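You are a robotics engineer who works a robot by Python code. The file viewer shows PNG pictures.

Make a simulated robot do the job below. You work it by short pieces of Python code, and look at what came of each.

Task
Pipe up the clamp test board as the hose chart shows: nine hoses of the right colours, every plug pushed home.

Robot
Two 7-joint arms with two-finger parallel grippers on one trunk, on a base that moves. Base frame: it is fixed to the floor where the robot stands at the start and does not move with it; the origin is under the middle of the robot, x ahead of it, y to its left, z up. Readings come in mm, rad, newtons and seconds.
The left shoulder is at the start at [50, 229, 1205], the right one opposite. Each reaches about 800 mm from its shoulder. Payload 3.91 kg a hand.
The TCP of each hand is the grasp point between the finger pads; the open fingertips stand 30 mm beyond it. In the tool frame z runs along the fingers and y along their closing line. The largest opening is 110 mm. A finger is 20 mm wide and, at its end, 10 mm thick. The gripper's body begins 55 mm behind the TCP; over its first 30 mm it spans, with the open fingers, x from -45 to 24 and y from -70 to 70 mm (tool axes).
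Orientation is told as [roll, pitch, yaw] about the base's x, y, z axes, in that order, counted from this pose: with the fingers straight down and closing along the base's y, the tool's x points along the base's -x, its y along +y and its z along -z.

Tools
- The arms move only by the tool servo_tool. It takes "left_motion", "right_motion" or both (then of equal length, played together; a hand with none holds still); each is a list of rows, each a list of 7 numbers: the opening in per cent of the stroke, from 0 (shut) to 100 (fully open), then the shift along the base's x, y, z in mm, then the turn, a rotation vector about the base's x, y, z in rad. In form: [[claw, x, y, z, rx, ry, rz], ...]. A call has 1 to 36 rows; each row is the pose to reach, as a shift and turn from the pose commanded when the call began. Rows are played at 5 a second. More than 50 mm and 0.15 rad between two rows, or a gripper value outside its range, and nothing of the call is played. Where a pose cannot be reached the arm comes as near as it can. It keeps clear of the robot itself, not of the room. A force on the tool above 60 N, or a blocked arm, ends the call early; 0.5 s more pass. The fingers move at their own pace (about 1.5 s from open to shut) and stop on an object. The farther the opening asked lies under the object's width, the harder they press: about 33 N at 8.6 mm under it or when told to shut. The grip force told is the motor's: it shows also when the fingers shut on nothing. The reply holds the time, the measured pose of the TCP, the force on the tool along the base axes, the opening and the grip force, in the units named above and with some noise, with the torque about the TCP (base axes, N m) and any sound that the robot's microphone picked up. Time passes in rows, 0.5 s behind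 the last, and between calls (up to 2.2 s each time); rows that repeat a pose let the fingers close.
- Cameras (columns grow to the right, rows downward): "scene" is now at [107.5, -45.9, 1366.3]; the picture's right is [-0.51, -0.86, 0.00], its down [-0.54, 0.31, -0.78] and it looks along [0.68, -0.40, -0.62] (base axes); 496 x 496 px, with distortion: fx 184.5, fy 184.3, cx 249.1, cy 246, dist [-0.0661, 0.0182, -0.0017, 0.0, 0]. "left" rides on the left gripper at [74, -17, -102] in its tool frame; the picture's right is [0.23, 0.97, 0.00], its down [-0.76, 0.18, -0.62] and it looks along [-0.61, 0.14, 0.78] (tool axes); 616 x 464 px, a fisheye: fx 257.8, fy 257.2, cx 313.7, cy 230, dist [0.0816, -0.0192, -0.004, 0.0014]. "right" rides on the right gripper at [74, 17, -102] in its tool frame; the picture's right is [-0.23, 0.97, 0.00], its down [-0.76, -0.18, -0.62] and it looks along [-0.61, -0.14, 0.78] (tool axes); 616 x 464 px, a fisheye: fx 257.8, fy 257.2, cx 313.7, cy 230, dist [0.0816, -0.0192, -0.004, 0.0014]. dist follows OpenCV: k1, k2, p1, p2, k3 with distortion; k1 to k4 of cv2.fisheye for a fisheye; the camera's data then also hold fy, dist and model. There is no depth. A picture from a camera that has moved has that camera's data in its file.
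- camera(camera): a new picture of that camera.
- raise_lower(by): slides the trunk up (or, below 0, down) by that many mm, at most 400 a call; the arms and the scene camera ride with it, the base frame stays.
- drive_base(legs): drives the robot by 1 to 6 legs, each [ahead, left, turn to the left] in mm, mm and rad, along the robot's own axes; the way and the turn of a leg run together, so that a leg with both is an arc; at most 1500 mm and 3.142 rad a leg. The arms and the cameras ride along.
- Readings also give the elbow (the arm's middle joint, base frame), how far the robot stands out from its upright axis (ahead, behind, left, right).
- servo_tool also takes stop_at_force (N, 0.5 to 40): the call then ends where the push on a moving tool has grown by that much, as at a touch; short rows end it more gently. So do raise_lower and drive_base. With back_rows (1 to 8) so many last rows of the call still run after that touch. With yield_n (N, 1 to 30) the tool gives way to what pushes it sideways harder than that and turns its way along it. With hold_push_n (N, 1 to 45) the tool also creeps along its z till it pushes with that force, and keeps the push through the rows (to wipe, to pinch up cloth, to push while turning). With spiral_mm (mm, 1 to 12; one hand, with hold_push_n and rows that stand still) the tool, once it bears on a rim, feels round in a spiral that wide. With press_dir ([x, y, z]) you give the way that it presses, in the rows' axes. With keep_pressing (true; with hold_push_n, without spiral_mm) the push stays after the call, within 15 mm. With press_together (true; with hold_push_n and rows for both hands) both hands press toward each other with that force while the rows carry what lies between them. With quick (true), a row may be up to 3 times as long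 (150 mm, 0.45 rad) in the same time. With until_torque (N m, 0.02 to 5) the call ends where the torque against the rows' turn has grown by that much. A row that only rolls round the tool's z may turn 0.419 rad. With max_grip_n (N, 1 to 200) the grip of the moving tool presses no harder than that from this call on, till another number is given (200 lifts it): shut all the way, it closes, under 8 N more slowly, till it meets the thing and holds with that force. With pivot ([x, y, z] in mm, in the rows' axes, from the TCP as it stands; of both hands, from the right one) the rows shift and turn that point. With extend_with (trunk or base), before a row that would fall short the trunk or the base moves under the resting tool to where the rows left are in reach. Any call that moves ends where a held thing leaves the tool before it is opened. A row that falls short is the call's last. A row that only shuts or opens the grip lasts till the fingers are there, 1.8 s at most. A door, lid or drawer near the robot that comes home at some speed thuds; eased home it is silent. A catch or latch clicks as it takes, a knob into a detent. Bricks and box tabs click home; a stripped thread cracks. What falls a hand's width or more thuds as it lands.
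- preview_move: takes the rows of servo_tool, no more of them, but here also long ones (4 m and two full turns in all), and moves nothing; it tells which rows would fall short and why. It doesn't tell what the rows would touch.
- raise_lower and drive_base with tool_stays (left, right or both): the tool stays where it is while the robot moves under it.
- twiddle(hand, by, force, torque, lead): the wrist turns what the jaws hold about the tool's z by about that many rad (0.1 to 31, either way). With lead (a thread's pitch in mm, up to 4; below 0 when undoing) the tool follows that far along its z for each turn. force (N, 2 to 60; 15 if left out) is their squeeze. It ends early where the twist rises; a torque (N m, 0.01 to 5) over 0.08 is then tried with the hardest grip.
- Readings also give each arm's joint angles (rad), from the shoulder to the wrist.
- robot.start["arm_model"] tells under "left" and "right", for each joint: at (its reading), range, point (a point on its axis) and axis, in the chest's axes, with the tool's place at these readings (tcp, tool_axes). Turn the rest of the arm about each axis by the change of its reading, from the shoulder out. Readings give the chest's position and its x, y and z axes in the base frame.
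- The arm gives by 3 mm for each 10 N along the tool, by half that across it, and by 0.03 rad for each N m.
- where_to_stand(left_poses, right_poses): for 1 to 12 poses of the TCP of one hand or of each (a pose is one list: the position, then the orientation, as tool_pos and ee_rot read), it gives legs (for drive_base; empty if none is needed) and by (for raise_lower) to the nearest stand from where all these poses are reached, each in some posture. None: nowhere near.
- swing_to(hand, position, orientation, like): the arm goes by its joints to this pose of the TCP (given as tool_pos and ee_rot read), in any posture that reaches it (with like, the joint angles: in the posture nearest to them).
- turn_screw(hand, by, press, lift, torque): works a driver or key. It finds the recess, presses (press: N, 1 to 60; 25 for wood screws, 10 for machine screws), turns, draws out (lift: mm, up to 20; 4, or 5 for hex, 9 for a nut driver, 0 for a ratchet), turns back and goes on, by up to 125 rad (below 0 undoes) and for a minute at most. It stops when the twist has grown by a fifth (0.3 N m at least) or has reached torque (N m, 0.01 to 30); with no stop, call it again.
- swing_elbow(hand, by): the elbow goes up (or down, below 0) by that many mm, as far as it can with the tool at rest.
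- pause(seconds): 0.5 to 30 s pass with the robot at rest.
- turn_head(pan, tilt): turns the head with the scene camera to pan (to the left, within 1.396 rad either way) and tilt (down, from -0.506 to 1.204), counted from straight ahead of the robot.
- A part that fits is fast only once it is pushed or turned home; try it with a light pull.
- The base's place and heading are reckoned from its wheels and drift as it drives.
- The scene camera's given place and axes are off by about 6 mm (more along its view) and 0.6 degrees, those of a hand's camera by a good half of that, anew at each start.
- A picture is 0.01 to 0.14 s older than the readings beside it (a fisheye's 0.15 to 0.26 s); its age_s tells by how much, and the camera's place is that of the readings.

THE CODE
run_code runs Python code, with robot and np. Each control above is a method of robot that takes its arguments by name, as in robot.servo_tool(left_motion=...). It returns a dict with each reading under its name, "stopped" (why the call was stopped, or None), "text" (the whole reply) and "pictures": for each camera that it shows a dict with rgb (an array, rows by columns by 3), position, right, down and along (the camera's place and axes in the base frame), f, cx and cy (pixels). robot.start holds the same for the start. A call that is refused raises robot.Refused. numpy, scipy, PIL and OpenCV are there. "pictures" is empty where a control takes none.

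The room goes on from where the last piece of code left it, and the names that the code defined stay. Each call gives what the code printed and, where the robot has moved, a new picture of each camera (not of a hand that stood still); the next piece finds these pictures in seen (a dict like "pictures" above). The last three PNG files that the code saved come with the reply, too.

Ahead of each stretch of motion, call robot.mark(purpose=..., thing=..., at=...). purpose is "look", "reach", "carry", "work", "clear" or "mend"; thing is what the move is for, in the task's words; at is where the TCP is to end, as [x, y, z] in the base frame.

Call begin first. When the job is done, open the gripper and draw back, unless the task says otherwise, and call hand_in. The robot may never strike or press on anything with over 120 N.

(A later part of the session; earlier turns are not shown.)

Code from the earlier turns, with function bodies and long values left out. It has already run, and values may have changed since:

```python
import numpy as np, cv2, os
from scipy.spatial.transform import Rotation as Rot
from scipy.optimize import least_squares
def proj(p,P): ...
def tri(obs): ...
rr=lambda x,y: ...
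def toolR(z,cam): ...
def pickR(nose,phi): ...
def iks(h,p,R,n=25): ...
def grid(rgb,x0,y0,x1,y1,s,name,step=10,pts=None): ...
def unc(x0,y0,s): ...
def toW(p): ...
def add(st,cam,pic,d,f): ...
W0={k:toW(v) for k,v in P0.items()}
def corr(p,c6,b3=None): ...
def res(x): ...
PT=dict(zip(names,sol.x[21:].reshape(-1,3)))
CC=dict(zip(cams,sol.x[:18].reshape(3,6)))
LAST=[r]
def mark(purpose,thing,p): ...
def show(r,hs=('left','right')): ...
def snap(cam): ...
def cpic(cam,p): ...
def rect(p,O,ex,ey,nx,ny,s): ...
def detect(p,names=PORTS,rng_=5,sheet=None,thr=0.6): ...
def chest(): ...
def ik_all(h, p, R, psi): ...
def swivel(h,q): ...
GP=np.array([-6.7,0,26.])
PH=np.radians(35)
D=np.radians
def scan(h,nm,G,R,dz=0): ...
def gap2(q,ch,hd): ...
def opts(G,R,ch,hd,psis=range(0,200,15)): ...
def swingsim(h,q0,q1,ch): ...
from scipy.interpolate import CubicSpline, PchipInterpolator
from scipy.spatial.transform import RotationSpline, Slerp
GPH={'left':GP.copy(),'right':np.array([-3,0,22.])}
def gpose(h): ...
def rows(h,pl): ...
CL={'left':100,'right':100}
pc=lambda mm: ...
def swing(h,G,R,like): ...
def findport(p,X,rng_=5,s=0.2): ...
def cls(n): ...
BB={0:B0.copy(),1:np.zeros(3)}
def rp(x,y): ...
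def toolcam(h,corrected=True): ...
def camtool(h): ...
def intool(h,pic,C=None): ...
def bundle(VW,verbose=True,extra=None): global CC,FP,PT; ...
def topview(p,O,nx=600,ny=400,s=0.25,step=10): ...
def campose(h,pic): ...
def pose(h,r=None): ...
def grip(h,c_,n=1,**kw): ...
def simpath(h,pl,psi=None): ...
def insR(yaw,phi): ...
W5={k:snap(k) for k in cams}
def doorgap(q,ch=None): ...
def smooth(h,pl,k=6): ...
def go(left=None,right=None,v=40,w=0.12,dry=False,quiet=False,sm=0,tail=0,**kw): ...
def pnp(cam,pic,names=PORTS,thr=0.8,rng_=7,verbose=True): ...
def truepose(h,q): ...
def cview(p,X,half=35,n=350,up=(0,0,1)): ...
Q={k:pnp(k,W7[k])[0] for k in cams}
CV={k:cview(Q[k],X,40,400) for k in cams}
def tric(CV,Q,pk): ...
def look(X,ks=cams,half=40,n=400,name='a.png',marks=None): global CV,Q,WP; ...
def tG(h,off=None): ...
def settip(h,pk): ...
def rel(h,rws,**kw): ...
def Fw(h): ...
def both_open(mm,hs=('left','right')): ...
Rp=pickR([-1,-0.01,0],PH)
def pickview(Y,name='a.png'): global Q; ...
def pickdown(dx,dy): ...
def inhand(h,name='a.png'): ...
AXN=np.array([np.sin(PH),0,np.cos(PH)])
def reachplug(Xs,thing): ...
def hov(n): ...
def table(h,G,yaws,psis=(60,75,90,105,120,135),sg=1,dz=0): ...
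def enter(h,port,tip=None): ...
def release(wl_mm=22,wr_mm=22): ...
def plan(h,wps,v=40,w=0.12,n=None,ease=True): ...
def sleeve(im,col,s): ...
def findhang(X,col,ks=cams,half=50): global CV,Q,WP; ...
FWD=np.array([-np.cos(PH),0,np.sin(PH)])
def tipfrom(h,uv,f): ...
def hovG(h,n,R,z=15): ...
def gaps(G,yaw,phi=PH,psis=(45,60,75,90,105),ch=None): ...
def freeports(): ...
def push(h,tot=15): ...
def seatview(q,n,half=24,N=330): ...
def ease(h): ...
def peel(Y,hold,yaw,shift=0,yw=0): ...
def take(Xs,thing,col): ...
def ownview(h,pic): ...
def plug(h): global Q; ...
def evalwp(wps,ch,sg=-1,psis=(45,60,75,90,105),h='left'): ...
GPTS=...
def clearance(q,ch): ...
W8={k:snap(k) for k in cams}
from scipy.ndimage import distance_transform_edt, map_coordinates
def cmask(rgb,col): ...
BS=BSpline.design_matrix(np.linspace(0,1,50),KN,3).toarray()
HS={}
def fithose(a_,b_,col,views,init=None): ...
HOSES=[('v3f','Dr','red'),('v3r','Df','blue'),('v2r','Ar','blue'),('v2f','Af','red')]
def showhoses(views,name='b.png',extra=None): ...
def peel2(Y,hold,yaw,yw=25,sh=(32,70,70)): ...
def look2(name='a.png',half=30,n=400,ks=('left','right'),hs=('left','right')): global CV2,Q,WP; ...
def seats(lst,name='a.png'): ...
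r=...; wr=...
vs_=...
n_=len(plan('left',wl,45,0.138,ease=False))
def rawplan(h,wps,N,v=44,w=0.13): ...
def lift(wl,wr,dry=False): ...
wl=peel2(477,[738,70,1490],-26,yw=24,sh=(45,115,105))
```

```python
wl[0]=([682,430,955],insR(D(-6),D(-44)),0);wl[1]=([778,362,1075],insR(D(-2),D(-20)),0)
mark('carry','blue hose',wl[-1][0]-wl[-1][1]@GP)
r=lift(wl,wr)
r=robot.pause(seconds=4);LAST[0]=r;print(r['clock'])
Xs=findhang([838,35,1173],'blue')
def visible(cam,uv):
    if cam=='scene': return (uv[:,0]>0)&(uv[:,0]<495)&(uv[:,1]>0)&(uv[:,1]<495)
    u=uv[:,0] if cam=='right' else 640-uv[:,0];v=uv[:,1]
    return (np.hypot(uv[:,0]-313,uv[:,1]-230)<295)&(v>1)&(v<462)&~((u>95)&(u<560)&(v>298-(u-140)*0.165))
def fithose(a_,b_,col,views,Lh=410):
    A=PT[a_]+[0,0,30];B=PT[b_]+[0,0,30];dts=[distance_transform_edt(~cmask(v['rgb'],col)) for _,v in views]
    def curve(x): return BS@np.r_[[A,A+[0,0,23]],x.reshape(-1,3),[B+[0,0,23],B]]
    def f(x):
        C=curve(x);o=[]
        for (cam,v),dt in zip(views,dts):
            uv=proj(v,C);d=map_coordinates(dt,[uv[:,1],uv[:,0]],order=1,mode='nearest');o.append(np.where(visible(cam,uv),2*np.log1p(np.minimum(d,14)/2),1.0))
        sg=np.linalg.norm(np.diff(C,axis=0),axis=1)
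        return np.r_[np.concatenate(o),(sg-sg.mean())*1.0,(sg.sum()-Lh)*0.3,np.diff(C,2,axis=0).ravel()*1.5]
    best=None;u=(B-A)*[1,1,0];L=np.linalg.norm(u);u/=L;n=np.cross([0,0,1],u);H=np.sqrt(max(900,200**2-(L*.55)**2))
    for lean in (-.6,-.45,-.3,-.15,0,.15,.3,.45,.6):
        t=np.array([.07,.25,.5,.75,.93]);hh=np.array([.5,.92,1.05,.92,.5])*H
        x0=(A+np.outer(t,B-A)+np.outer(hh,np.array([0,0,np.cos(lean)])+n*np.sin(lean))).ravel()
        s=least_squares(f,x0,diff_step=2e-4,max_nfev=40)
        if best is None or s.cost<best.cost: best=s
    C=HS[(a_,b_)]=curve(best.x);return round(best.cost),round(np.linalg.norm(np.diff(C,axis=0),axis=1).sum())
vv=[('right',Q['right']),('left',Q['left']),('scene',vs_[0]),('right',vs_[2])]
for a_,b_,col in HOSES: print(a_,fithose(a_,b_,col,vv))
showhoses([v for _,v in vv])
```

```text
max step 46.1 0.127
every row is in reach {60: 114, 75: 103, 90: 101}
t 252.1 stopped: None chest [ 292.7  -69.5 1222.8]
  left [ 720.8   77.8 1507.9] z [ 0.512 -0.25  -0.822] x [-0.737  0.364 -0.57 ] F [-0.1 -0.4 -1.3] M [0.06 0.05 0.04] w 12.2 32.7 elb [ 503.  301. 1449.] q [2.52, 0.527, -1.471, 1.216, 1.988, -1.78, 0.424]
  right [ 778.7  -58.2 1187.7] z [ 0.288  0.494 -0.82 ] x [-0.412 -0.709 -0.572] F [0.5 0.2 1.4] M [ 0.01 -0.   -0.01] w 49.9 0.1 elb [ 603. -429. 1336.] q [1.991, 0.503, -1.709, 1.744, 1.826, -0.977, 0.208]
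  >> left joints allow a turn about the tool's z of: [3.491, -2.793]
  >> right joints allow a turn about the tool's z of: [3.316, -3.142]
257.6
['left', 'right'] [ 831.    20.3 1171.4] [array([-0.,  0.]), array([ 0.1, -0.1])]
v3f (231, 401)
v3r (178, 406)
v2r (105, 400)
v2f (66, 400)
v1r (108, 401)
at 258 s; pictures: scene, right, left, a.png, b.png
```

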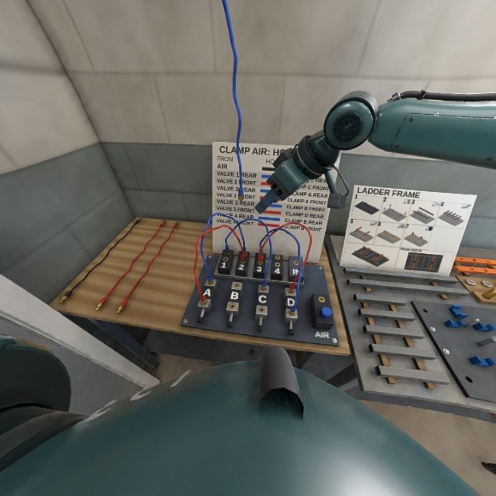

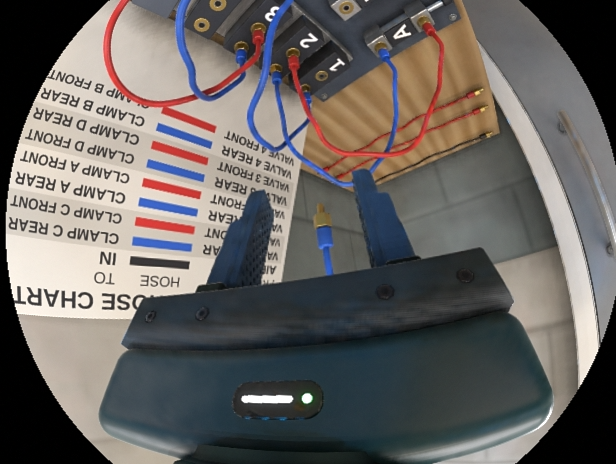

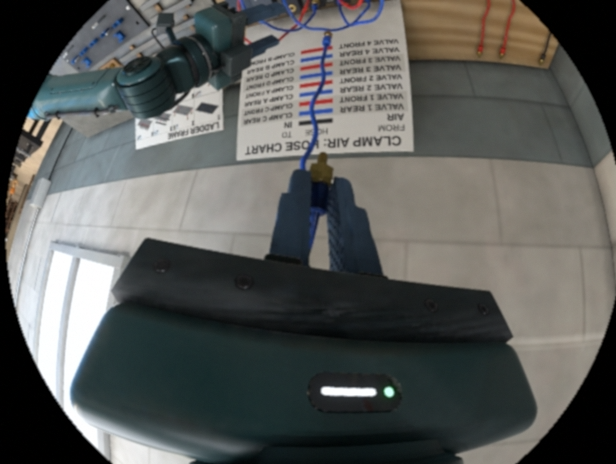

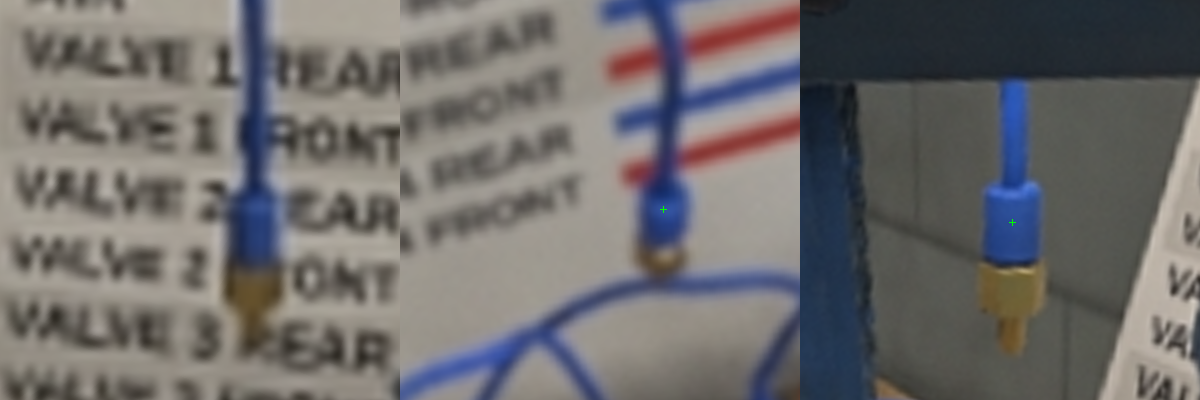

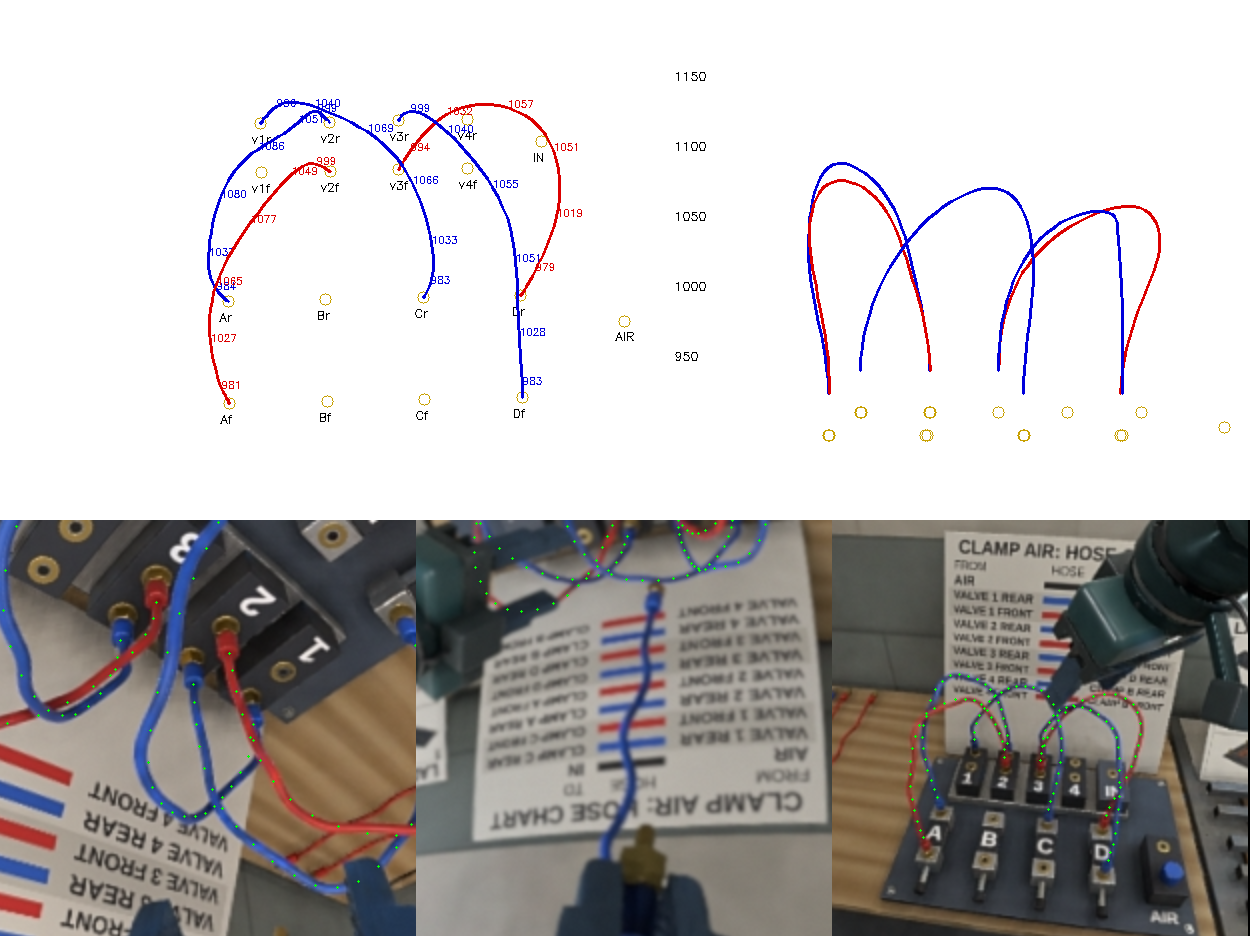

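```python
def take(Xs,thing,col,bias=-1.0):
    Gt=tG('right');G,R=gpose('right');f=R@FWD
    mark('reach','free plug of the '+thing,Xs-R@GPH['right'])
    r=go(right=[(G+(Xs-Gt)+bias*f,R,pc(30))],v=25,tail=1,quiet=True)
    look(lambda:tG('right'),ks=['left','right'],n=400,marks=lambda:[tG('right')],name='b.png')
    c_=sleeve(CV['right'][0],col,0.2);print('sleeve in own view',c_)
    if c_ is None or abs(c_[0]-200)>35 or abs(c_[1]-200)>22: return False
    r=grip('right',0)
    look(lambda:tG('right'),ks=['left','right'],half=40,n=560,marks=lambda:[tG('right'),tG('right',GPH['right']+33.5*AXN)])
    return True
p5=cpic('right',W5['right']);s8=cpic('scene',W8['scene']);s5=cpic('scene',W5['scene'])
print('ladder chart bottom left',tri([(p5,(109,125)),(s8,(341,264)),(s5,(334,275))]),'top left',tri([(p5,(113,330)),(s8,(359,183)),(s5,(347,202))]))
print('hose chart bottom right',tri([(p5,(160,131)),(s8,(320,260))]),'top right',tri([(s8,(343,145)),(s5,(335,169)),(corr(W0['right'],CC['right'],BB[0]),rr(1214,117))]))
print(take(Xs,'blue hose','blue'))
```

```text
ladder chart bottom left (array([ 912.7958, -345.992 ,  861.665 ]), [array([-0.4, -0.4]), array([-0.2, -0.8]), array([-0. ,  0.6])]) top left (array([1049.8132, -342.366 , 1117.9641]), [array([-0.7,  0.6]), array([-2.1, -0.1]), array([1.5, 0.4])])
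hose chart bottom right (array([ 936.2399, -276.1687,  844.9262]), [array([ 0.5, -0.7]), array([ 0.2, -0.3])]) top right (array([1065.8929, -262.09  , 1227.0412]), [array([-0.1, -0. ]), array([ 0., -0.]), array([-0.1, -0.1])])
left 1 rings rms 0.01 shift [ 0.1 -0.2  0.1] rot [-0.4 -0.3 -0.4]
right 1 rings rms 0.02 shift [-0.9 -1.4 -1. ] rot [ 2.8 -0.4 -0.4]
sleeve in own view [205.1889 189.4572]
t 259.7 stopped: None chest [ 293.1  -68.9 1222.3]
  right [ 822.3    6.4 1186.5] z [ 0.288  0.494 -0.82 ] x [-0.408 -0.711 -0.572] F [ 0.1  0.1 -0.2] M [-0.04 -0.04  0.01] w 12.7 33.1 elb [ 628. -357. 1328.] q [1.939, 0.251, -1.695, 1.429, 1.845, -0.988, 0.136]
  >> right joints allow a turn about the tool's z of: [3.316, -3.142]
left 1 rings rms 0.01 shift [ 0.1 -0.2  0.2] rot [-0.6 -0.4 -0.5]
right 1 rings rms 0.01 shift [-0.6 -0.4 -0.4] rot [1.3 0.2 0.2]
True
at 260 s; pictures: scene, right, b.png, a.png
```

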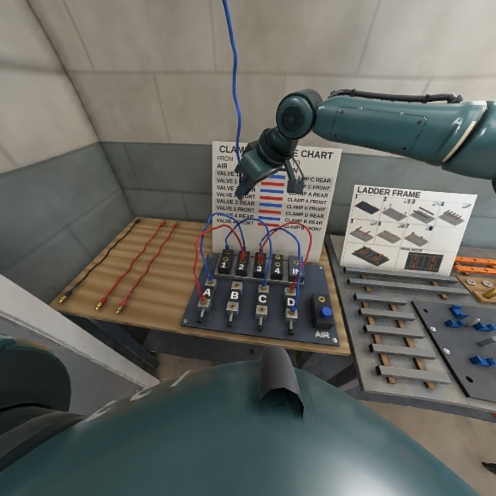

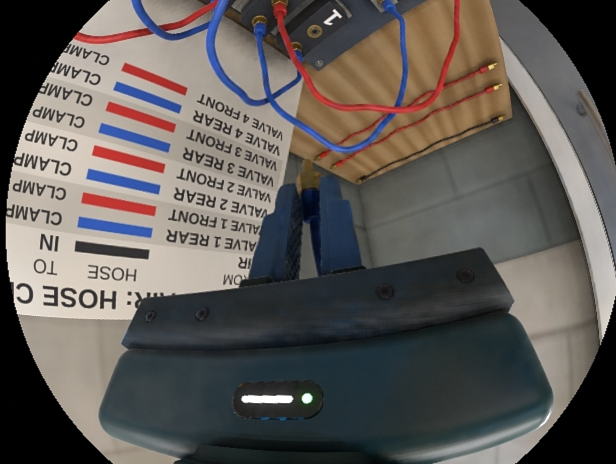

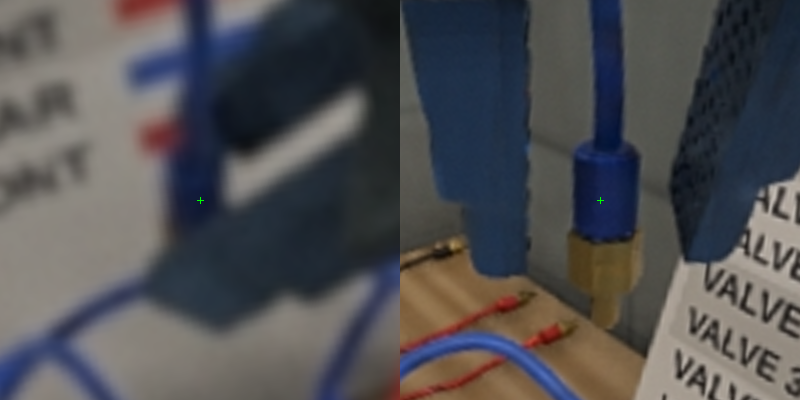

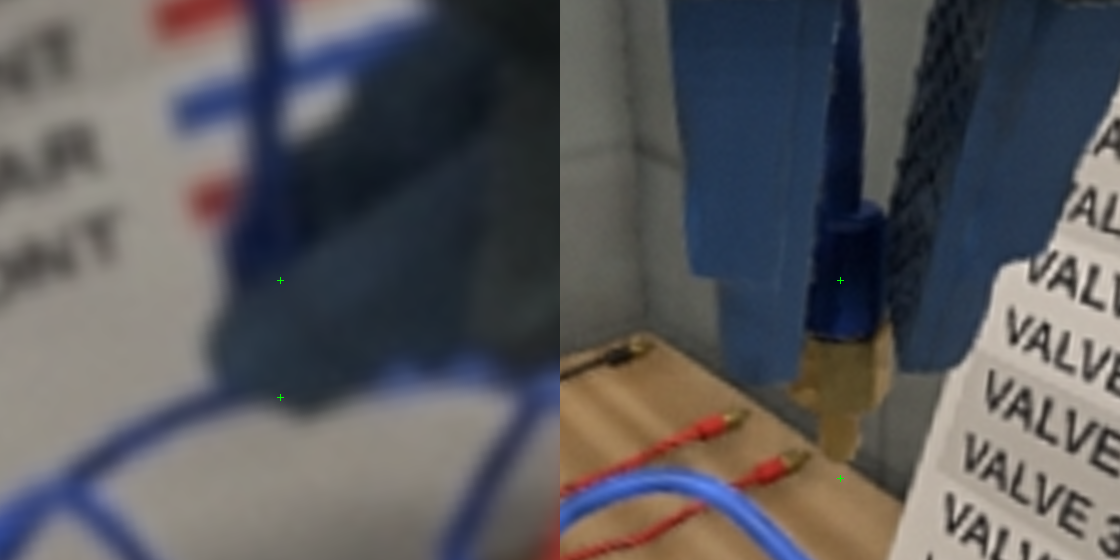

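```python
NT={'left':GP+33*AXN,'right':tipfrom('right',CV['right'][1](280,460),1.9)}
job=dict(left='Br',right='v4r')
Rr=insR(D(85),PH);Rl=insR(D(-30),PH)
wr=[([872,-115,1150],insR(D(75),PH),0),([893,-205,1085],Rr,0),([893,-212,985],Rr,0),([882,-160,962],Rr,0,2.5),(hovG('right','v4r',Rr),Rr,0,3)]
wl=[([785,-25,1290],insR(D(-35),PH),0,6),([815,-80,1165],insR(D(-40),PH),0,4),([780,-30,1160],Rl,0,5.5)]
pls=go(left=wl,right=wr,v=36,dry=True)
print([int(np.linalg.norm((a_[0]+a_[1]@GP)-(b_[0]+b_[1]@GPH['right']))) for a_,b_ in zip(pls['left'],pls['right'])])
def handpts(h,p,R):
    P=GPTS.copy()
    if h=='right': P[:,1]*=-1
    return np.r_[p+P@R.T,[p-190*R[:,2]]]
print([int(np.linalg.norm(handpts('left',*a_[:2])[:,None]-handpts('right',*b_[:2])[None],axis=2).min()) for a_,b_ in zip(pls['left'],pls['right'])])
```

```text
right tip in tool [13.5 -0.3 48.9] along 31.5
17 rows every row is in reach
  gaps {60: 200, 75: 185, 90: 187}
[324, 302, 285, 271, 261, 261, 264, 251, 237, 234, 238, 236, 231, 227, 227, 230, 232]
[167, 152, 146, 145, 151, 164, 174, 167, 152, 146, 148, 141, 124, 113, 108, 109, 111]
at 260 s; pictures: scene
```

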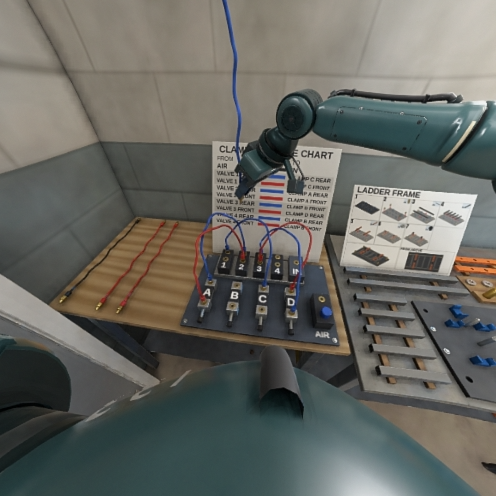

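```python
wl=[([775,-15,1310],insR(D(-33),PH),0,6),([795,-50,1195],insR(D(-36),PH),0,4),([760,0,1185],Rl,0,5.5)]
pls=go(left=wl,right=wr,v=36,dry=True)
print([int(np.linalg.norm((a_[0]+a_[1]@GP)-(b_[0]+b_[1]@GPH['right']))) for a_,b_ in zip(pls['left'],pls['right'])])
mark('carry','blue hose to valve 4 rear',wr[-1][0]-Rr@GPH['right'])
r=go(left=wl,right=wr,v=36,tail=1)
look2(n=500,hs=('right',))
grid(snap('scene')['rgb'],190,170,350,340,5,'b.png')
```

```text
17 rows every row is in reach
  gaps {60: 174, 75: 157, 90: 157}
[325, 305, 291, 279, 272, 276, 284, 277, 272, 277, 284, 281, 274, 270, 268, 270, 272]
t 263.7 stopped: None chest [ 292.6  -68.3 1221.6]
  left [ 740.6   11.4 1203. ] z [ 0.497 -0.291 -0.817] x [-0.708  0.409 -0.576] F [0.  0.4 0.4] M [ 0.02  0.04 -0.01] w 12.2 33.8 elb [ 554.  353. 1345.] q [2.112, 0.731, -1.71, 2.075, 1.567, -1.161, 0.887]
  right [ 871.2 -116.6  976. ] z [ 0.049  0.578 -0.815] x [-0.078 -0.811 -0.58 ] F [-0.7 -0.5 -0.3] M [-0.02 -0.01 -0.03] w 12.7 33.2 elb [ 630. -411. 1181.] q [1.431, 0.442, -1.63, 1.173, 1.991, -0.991, -0.923]
  >> left joints allow a turn about the tool's z of: [3.84, -2.094]
  >> right joints allow a turn about the tool's z of: [4.189, -2.094]
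   left G [ 758.3    1.1 1185.6] aim [ 760    0 1185] psi 77
   right G [ 872.5 -101.5  959.8] aim [ 871.4 -103.6  958.8] psi 88
   doorgap 154
left 5 rings rms 0.06 shift [ 0.9 -0.4 -1.3] rot [-1.3  0.2  1. ]
right 5 rings rms 0.09 shift [-1.2 -1.2  2.1] rot [ 1.   0.1 -2.6]
right tip [ 871.7 -100.6  930.3] port [ 871.8 -101.8  912.3]
at 264 s; pictures: scene, right, left, a.png, b.png
```

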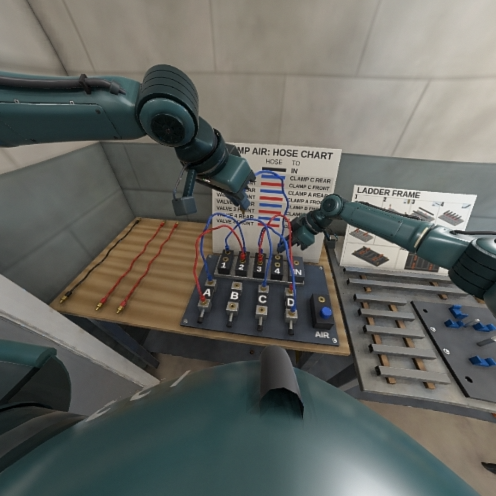

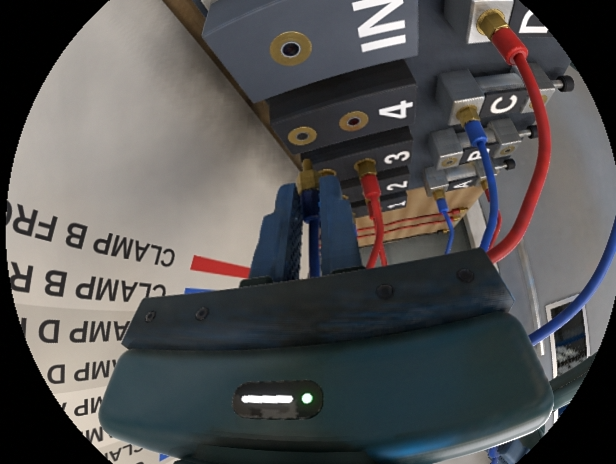

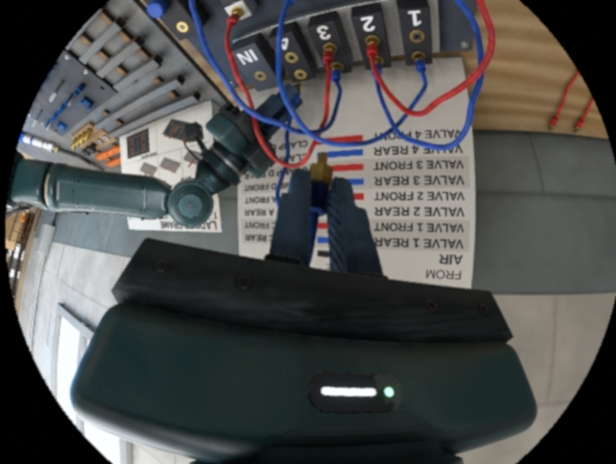

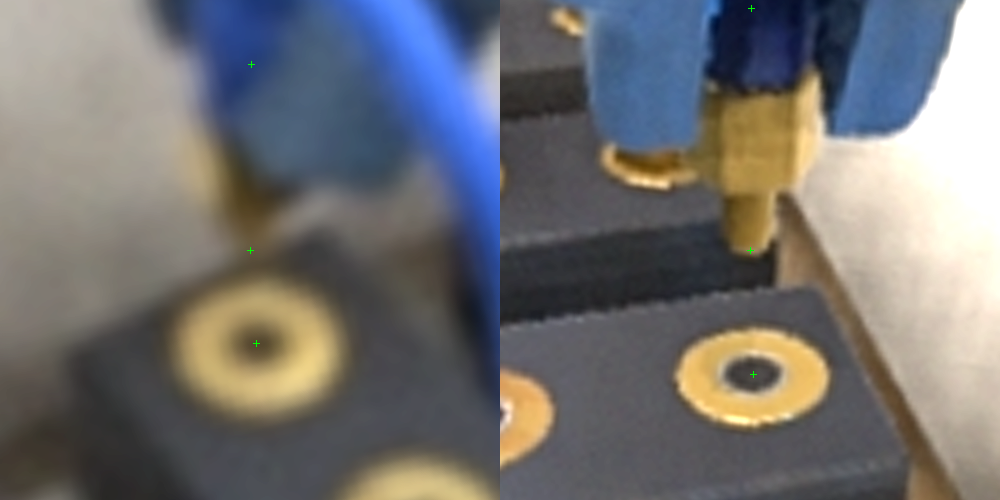

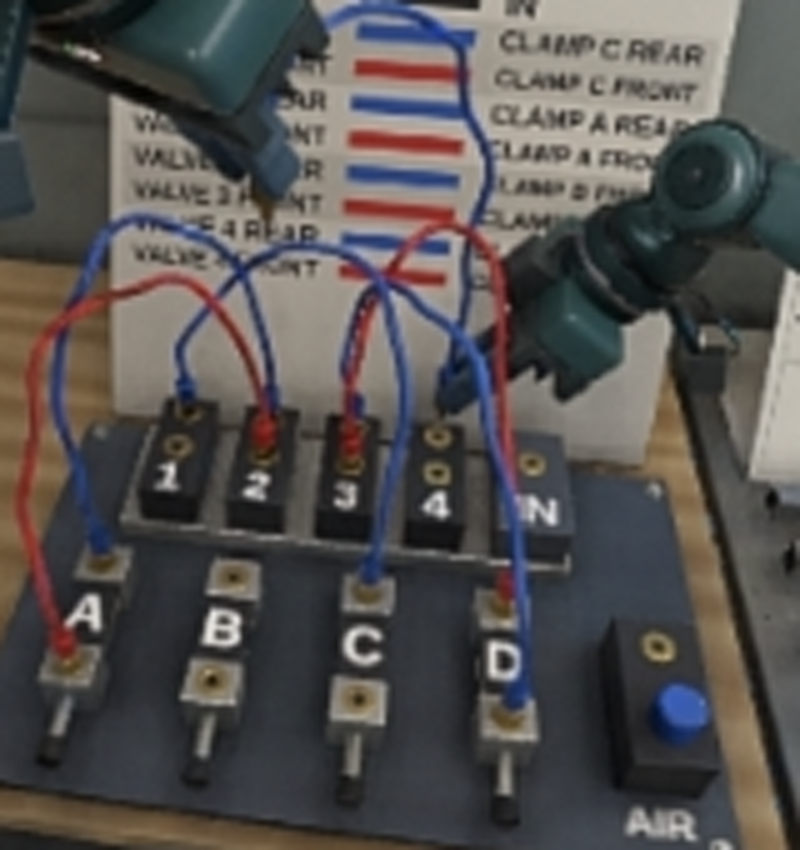

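```python
ok=plug('right');print(ok)
if ok:
    Rl=insR(D(-8),PH)
    wl=[([728,18,1090],insR(D(-12),PH),0),([730,21,1000],Rl,0),(hovG('left','Br',Rl),Rl,0)]
    go(left=wl,v=35,dry=True)
    mark('carry','blue hose to clamp B rear',wl[-1][0]-Rl@GP)
    r=go(left=wl,v=35,tail=1)
    look2(n=500,hs=('left',))
```

```text
right 5 rings rms 0.09 shift [-1.2 -1.2  2.1] rot [ 1.   0.1 -2.6]
right t 265.2 G [ 872.3 -102.8  938.2] F [-0.3 -1.3  4.4] w 12.7 | None []
depth by reading 3.6
right 3 rings rms 0.14 shift [-0.9 -1.3  1.8] rot [ 1.1 -0.4 -3.2]
  tip off by [-0.1 -0.2 -3.9]
right t 266.8 G [ 872.6 -102.1  930.6] F [-2.9 -2.8 17.4] w 12.7 | None ['heard: snap']
right t 267.6 G [ 871.4 -102.1  931.1] F [-3.1 -2.6  4.9] w 12.7 | None []
True
9 rows every row is in reach
  gaps {60: 171, 75: 153, 90: 153}
t 269.9 stopped: None chest [ 291.7  -67.4 1222.2]
  left [723.5  21.6 963. ] z [ 0.569 -0.086 -0.818] x [-0.81   0.113 -0.575] F [-0.2 -0.5 -1.3] M [-0.04  0.01  0.03] w 12.2 32.9 elb [ 614.  312. 1245.] q [1.689, 0.565, -2.08, 2.187, 0.721, -1.183, 1.766]
  >> left joints allow a turn about the tool's z of: [5.236, -2.618]
   left G [743.7  18.6 945.6] aim [743.   21.  944.1] psi 72
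   doorgap 200
left 3 rings rms 0.05 shift [-2.3 -0.4  6.6] rot [-1.6  0.9 -2.4]
right 3 rings rms 0.12 shift [ 0.2 -2.3  0.7] rot [ 1.   0.2 -1.9]
left tip [741.6  18.1 919.4] port [743.   21.  896.1]
at 270 s; pictures: scene, right, left, a.png
```

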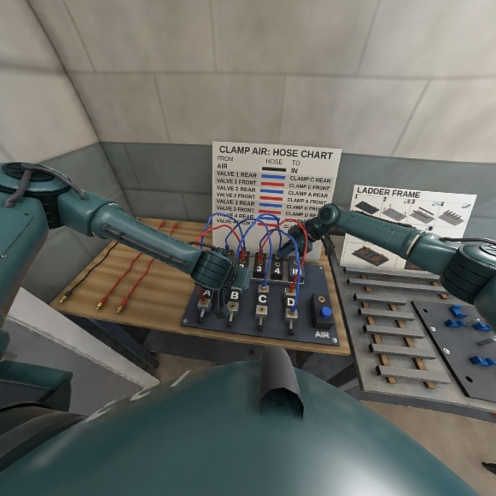

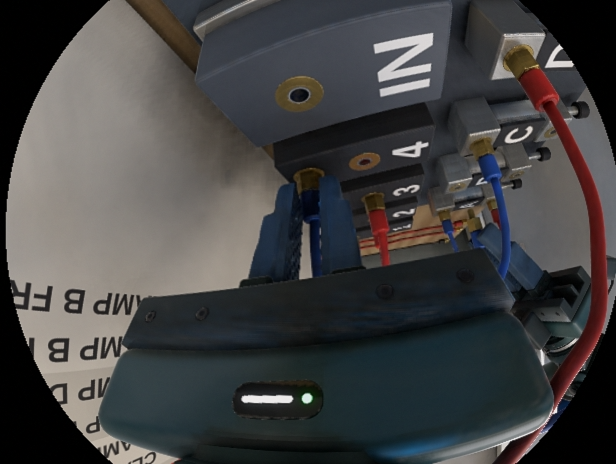

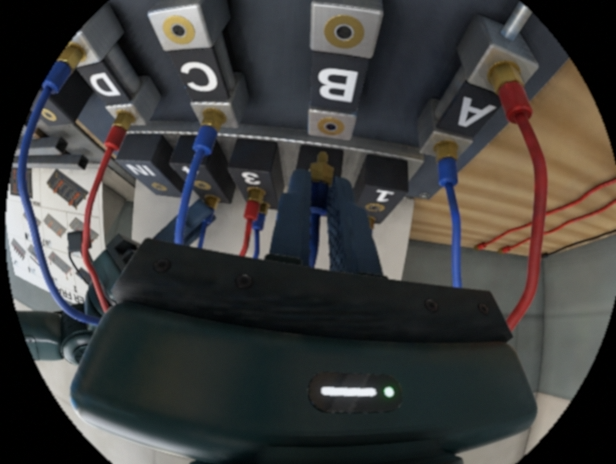

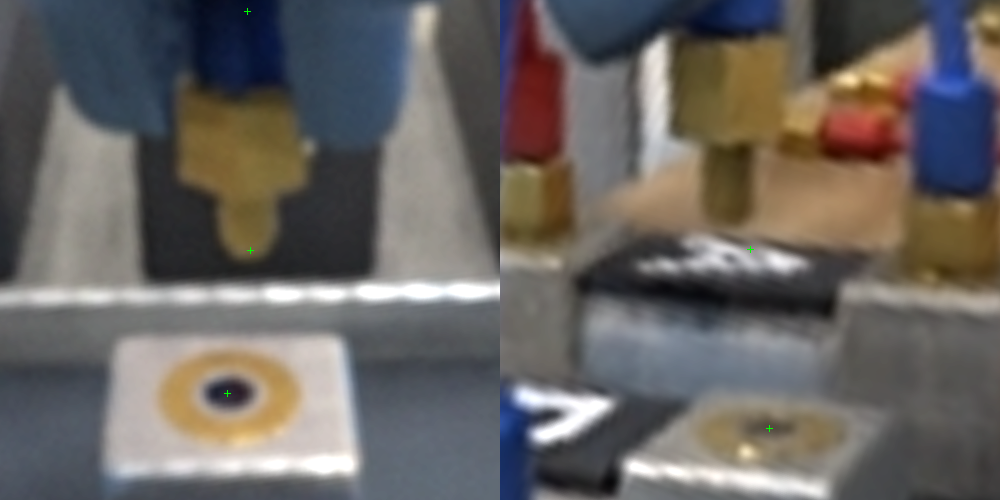

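```python
r=robot.pause(seconds=0.5);LAST[0]=r
look2(n=500,hs=('left',))
```

```text
left 4 rings rms 0.07 shift [ 0.4 -0.3  0.3] rot [-0.3  1.6  0.8]
right 3 rings rms 0.09 shift [ 0.2 -2.1  0.8] rot [ 1.1  0.8 -2.1]
left tip [744.6  18.6 913.2] port [743.   21.  896.1]
at 270 s; pictures: scene, a.png
```

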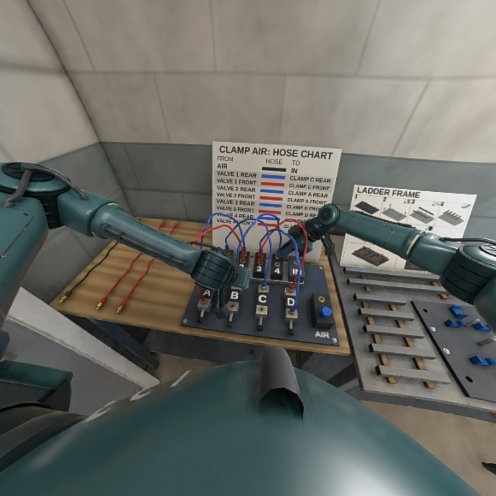

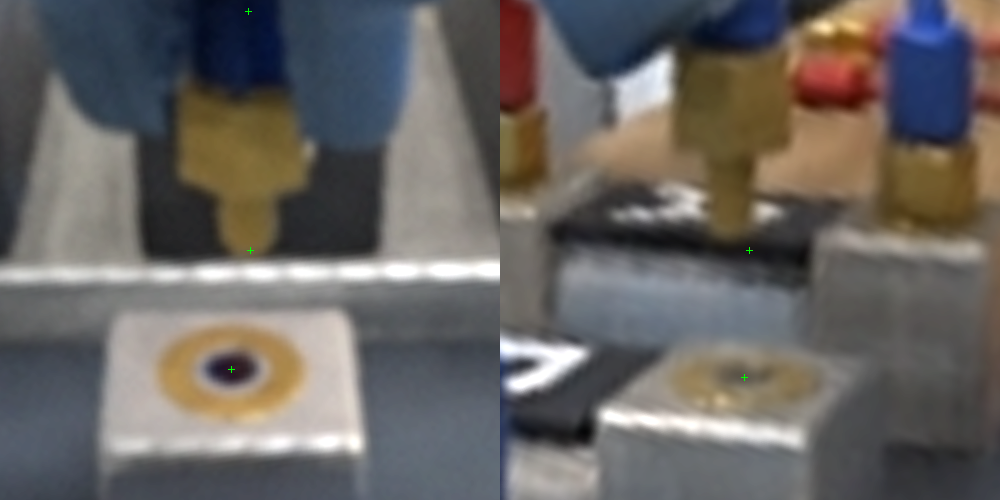

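```python
settip('left',dict(left=(248,259),right=(233,241)))
ok=plug('left');print(ok)
if ok:
    mark('clear','blue hose',[690,20,1000]);release(22,22)
seats([('left','Br'),('right','v4r'),('left','Af'),('left','Ar'),('left','Cr'),('left','Df'),('right','Dr'),('right','v3f')])
```

```text
tip [742.2  18.9 913.7] [array([0.1, 0.4]), array([ 0.1, -0.2])] in tool [13.9 -0.  51.2] was [12.2  0.  53. ]
left 4 rings rms 0.07 shift [ 0.4 -0.3  0.3] rot [-0.3  1.6  0.8]
left t 272.5 G [744.7  22.4 923. ] F [-1.5 -0.2 -0.9] w 12.2 | stopped in row 6 (left hand): the force on the tool changed by as much as was asked; the commanded pose now lies on the row's line, as far along as the tool got []
depth by reading 5.2
left 3 rings rms 0.01 shift [ 0.6 -1.2 -0.5] rot [ 0.3 -0.7  1.5]
  tip off by [-0.2  0.3 -6. ]
left t 273.9 G [744.4  21.7 914.9] F [-4.5  2.4 18.7] w 12.2 | None ['heard: snap']
left t 274.5 G [745.1  21.6 915.1] F [ 0.8 -0.3  1.6] w 12.2 | None []
True
open 22.2 21.9 None [-0.4  0.3  0.5] [ 0.2 -0.4  1. ]
left 3 rings rms 0.1 shift [ 0.8 -0.4  0.4] rot [ 0.5  0.5 -0.1]
right 2 rings rms 0.02 shift [-0.8 -2.   0.6] rot [-0.2  0.7  0.3]
at 275 s; pictures: scene, right, left, a.png
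```

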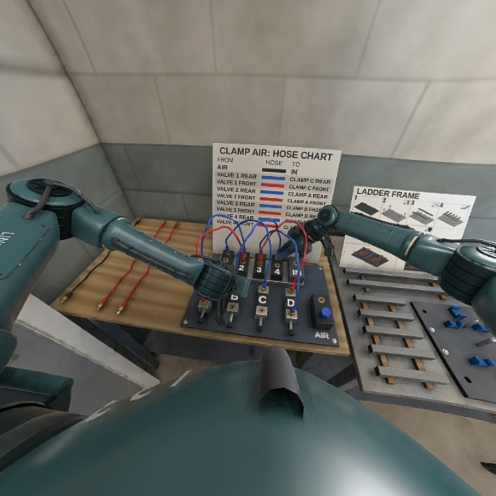

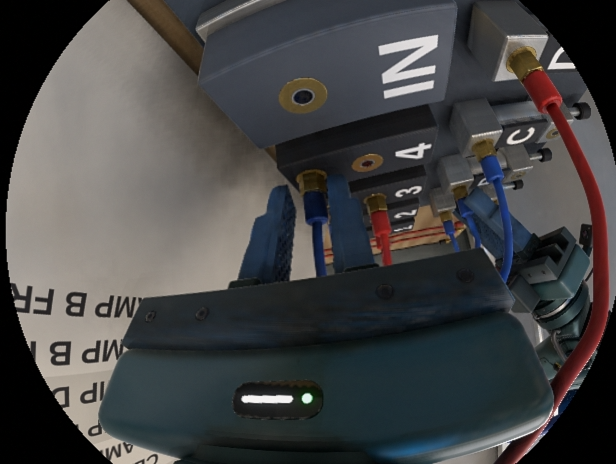

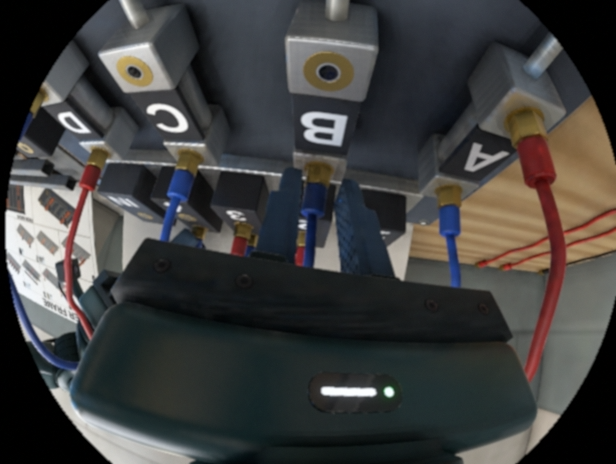

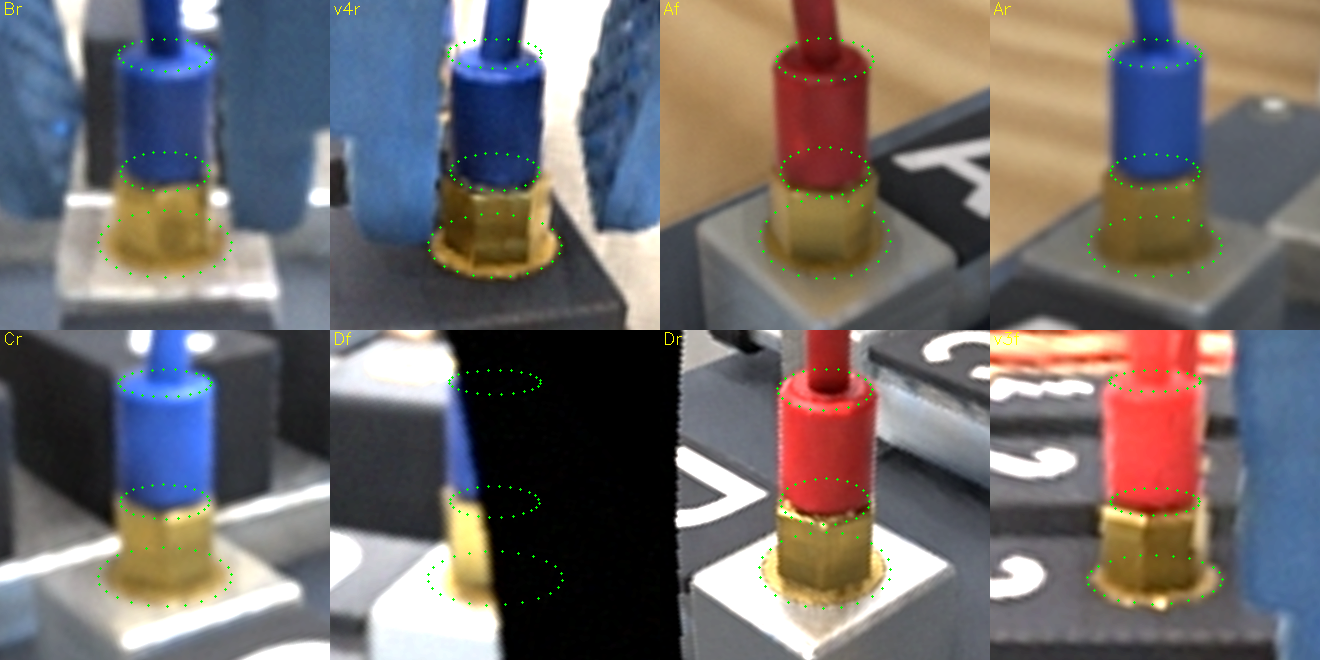

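```python
Gl,Rl=gpose('left');Gr,Rr=gpose('right')
wl=[(Gl+[-35,3,38],Rl,pc(22)),([665,25,1060],insR(D(0),D(15)),pc(22)),([660,100,1135],insR(D(0),D(-10)),pc(22)),([715,235,1090],insR(D(-5),D(-28)),pc(22)),([655,355,935],insR(0,D(-50)),pc(22)),([638,368,878],Rp,pc(22))]
wr=[(Gr+[0,-35,35],Rr,pc(22)),([885,-200,1005],Rr,pc(22)),([880,-210,1130],Rr,pc(35)),([760,-110,1190],insR(D(50),D(32)),pc(50))]
go(left=wl,right=wr,dry=True);evalwp(wl,chest())
```

```text
20 rows every row is in reach
  gaps {60: 117, 75: 112, 90: 123}
   [710.  25. 953.]  257( 0.7 -1.0)  223( 0.7 -1.1)  190( 0.7 -1.3)  168( 0.6 -1.4)  159( 0.5 -1.6)
   [ 665   25 1060]  238( 1.8 -0.9)  205( 1.6 -1.2)  187( 1.5 -1.4)  186( 1.4 -1.6)  200( 1.3 -1.9)
   [ 660  100 1135]  200( 2.5 -1.3)  165( 2.3 -1.4)  144( 2.2 -1.6)  140( 2.0 -1.8)        -       
   [ 715  235 1090]  180( 2.4 -1.6)  149( 2.3 -1.8)  129( 2.1 -1.9)        -               -       
   [655 355 935]  137( 2.2 -1.8)  118( 2.0 -1.9)        -               -               -       
   [638 368 878]  145( 2.2 -1.8)  130( 1.9 -1.9)        -               -               -
at 275 s; pictures: scene
```

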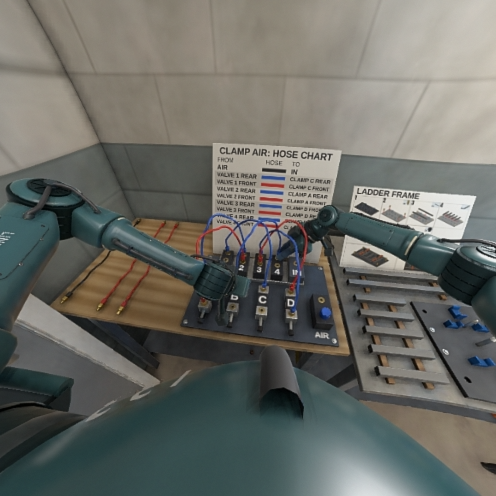

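```python
mark('reach','red hose plug',np.array([638,368,878])-Rp@GP)
r=go(left=wl,right=wr,tail=2)
pickview(368)
grid(snap('scene')['rgb'],180,180,350,350,5,'b.png')
```

```text
t 279.9 stopped: None chest [ 292.4  -68.2 1225.3]
  left [651.6 367.4 897.7] z [-0.817 -0.009 -0.577] x [-0.577 -0.003  0.817] F [0.2 0.3 0.6] M [-0.02 -0.01  0.  ] w 22.2 0.1 elb [ 565.  375. 1183.] q [1.431, 0.813, -2.196, 1.0, 2.018, -1.871, 0.086]
  right [ 749.  -121.1 1207.2] z [ 0.345  0.407 -0.846] x [-0.544 -0.648 -0.533] F [ 0.8 -0.   0.4] M [-0.01  0.01  0.01] w 49.4 0.1 elb [ 569. -474. 1344.] q [2.053, 0.677, -1.67, 1.925, 1.773, -1.114, 0.415]
  >> left joints allow a turn about the tool's z of: [3.142, -2.967]
  >> right joints allow a turn about the tool's z of: [3.142, -3.316]
   left G [634.2 367.2 877.2] aim [638 368 878] psi 54
   right G [ 758.2 -110.2 1190.2] aim [ 760 -110 1190] psi 79
   doorgap 132
at 280 s; pictures: scene, right, left, a.png, b.png
```

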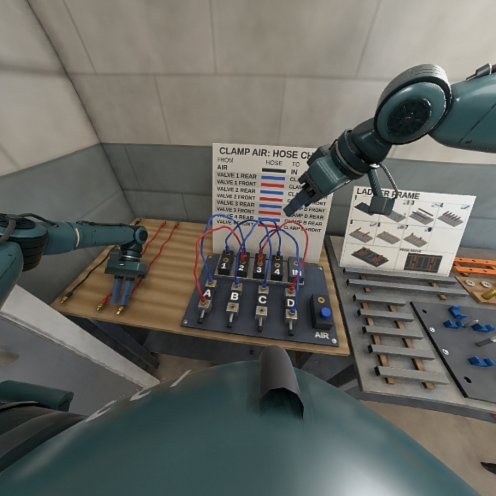

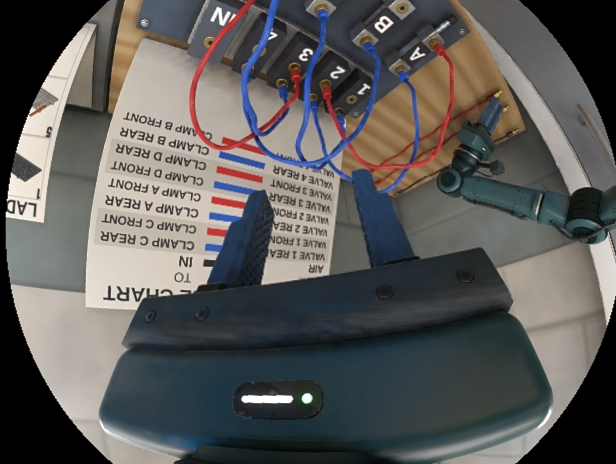

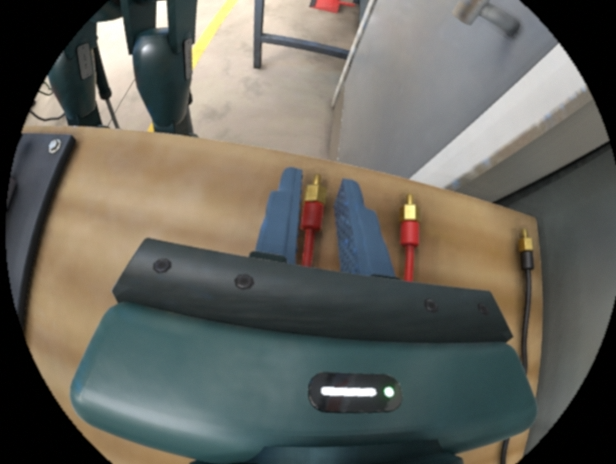

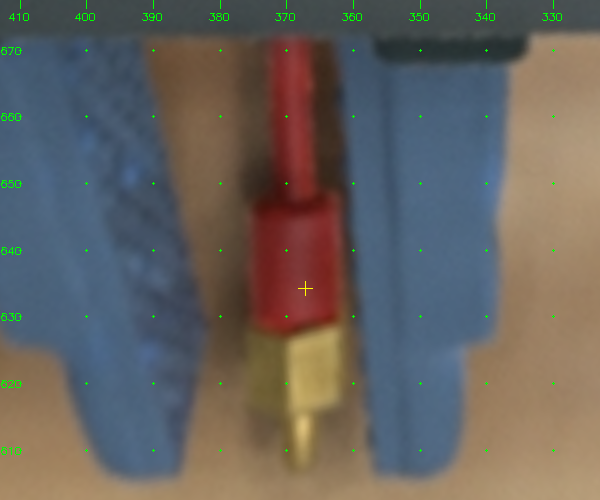

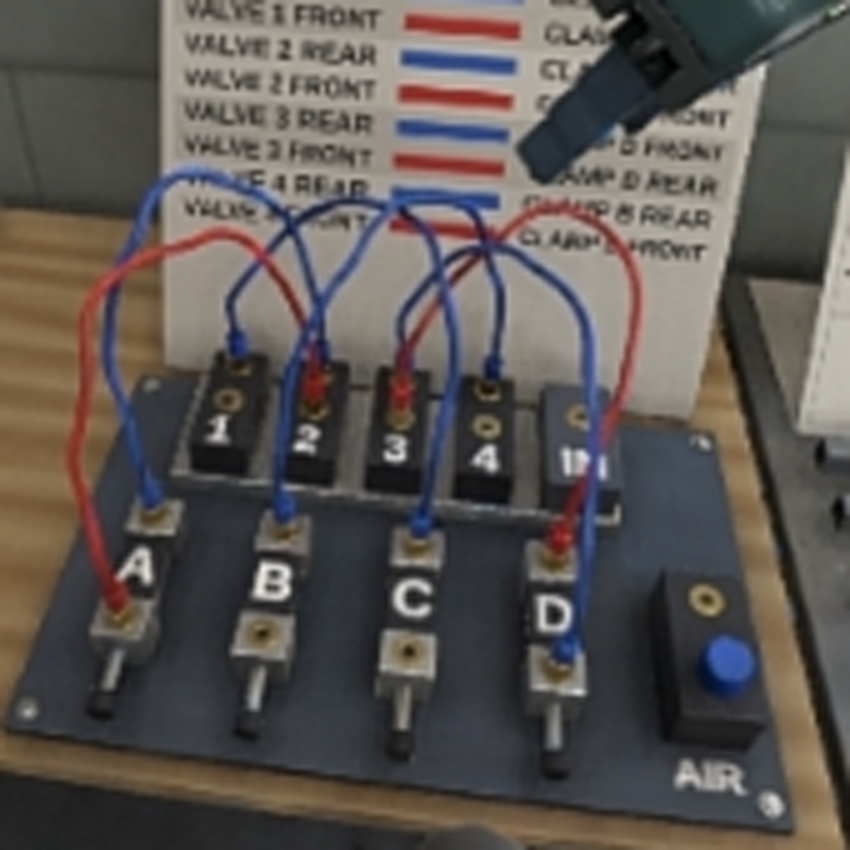

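```python
r=pickdown(3,1.3)
if r['stopped']:
    r=grip('left',0);inhand('left','b.png')
    wl=peel2(368,[748,100,1490],-45,yw=12,sh=(25,50,45));wl[1]=(np.array(wl[1][0])+[10,0,-3],wl[1][1],0)
    wr=[([760,-60,1185],insR(D(46),D(33)),pc(50)),([768,-25,1173],insR(D(45),PH),pc(50))]
    mark('carry','red hose',wl[-1][0]-wl[-1][1]@GP)
    if 11<r['left_gripper_width']<14.5:
        r=lift(wl,wr)
        r=robot.pause(seconds=4);LAST[0]=r;print(r['clock'])
        Xs=findhang([833,40,1173],'red')
```

```text
left t 282.0 G [639.8 369.  856.3] F [ 0.7 -0.8  0.4] w 22.2 | stopped in row 7 (left hand): the force on the tool changed by as much as was asked; the commanded pose now lies on the row's line, as far along as the tool got []
t 282.5 stopped: None chest [ 292.4  -68.2 1225.3]
  left [657.3 369.3 876.7] z [-0.82  -0.008 -0.573] x [-0.573 -0.005  0.82 ] F [0.6 0.4 0. ] M [ 0.    0.04 -0.02] w 12.3 33.1 elb [ 572.  364. 1162.] q [1.356, 0.752, -2.178, 0.878, 2.018, -1.862, 0.035]
  >> left joints allow a turn about the tool's z of: [2.967, -2.967]
max step 40.6 0.116
every row is in reach {60: 116, 75: 99, 90: 98}
t 290.2 stopped: None chest [ 292.5  -68.  1224.7]
  left [ 735.   114.7 1507.2] z [ 0.408 -0.401 -0.82 ] x [-0.582  0.578 -0.572] F [-0.2  0.4 -0.7] M [-0.01  0.04 -0.02] w 12.3 33.0 elb [ 508.  319. 1435.] q [2.459, 0.6, -1.461, 1.11, 2.103, -1.791, 0.012]
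  right [ 758.3  -33.4 1191.3] z [ 0.4    0.409 -0.82 ] x [-0.578 -0.582 -0.572] F [0.2 0.4 0.4] M [ 0.02  0.04 -0.01] w 49.4 0.0 elb [ 602. -406. 1354.] q [2.033, 0.417, -1.705, 1.834, 1.614, -1.026, 0.703]
  >> left joints allow a turn about the tool's z of: [2.967, -3.142]
  >> right joints allow a turn about the tool's z of: [2.269, -3.665]
295.7
['scene', 'left', 'right'] [ 821.    24.3 1167.8] [array([ 0.2, -0.3]), array([ 0.1, -0.1]), array([ 0.4, -0.8])]
at 296 s; pictures: scene, right, left, b.png, a.png
```

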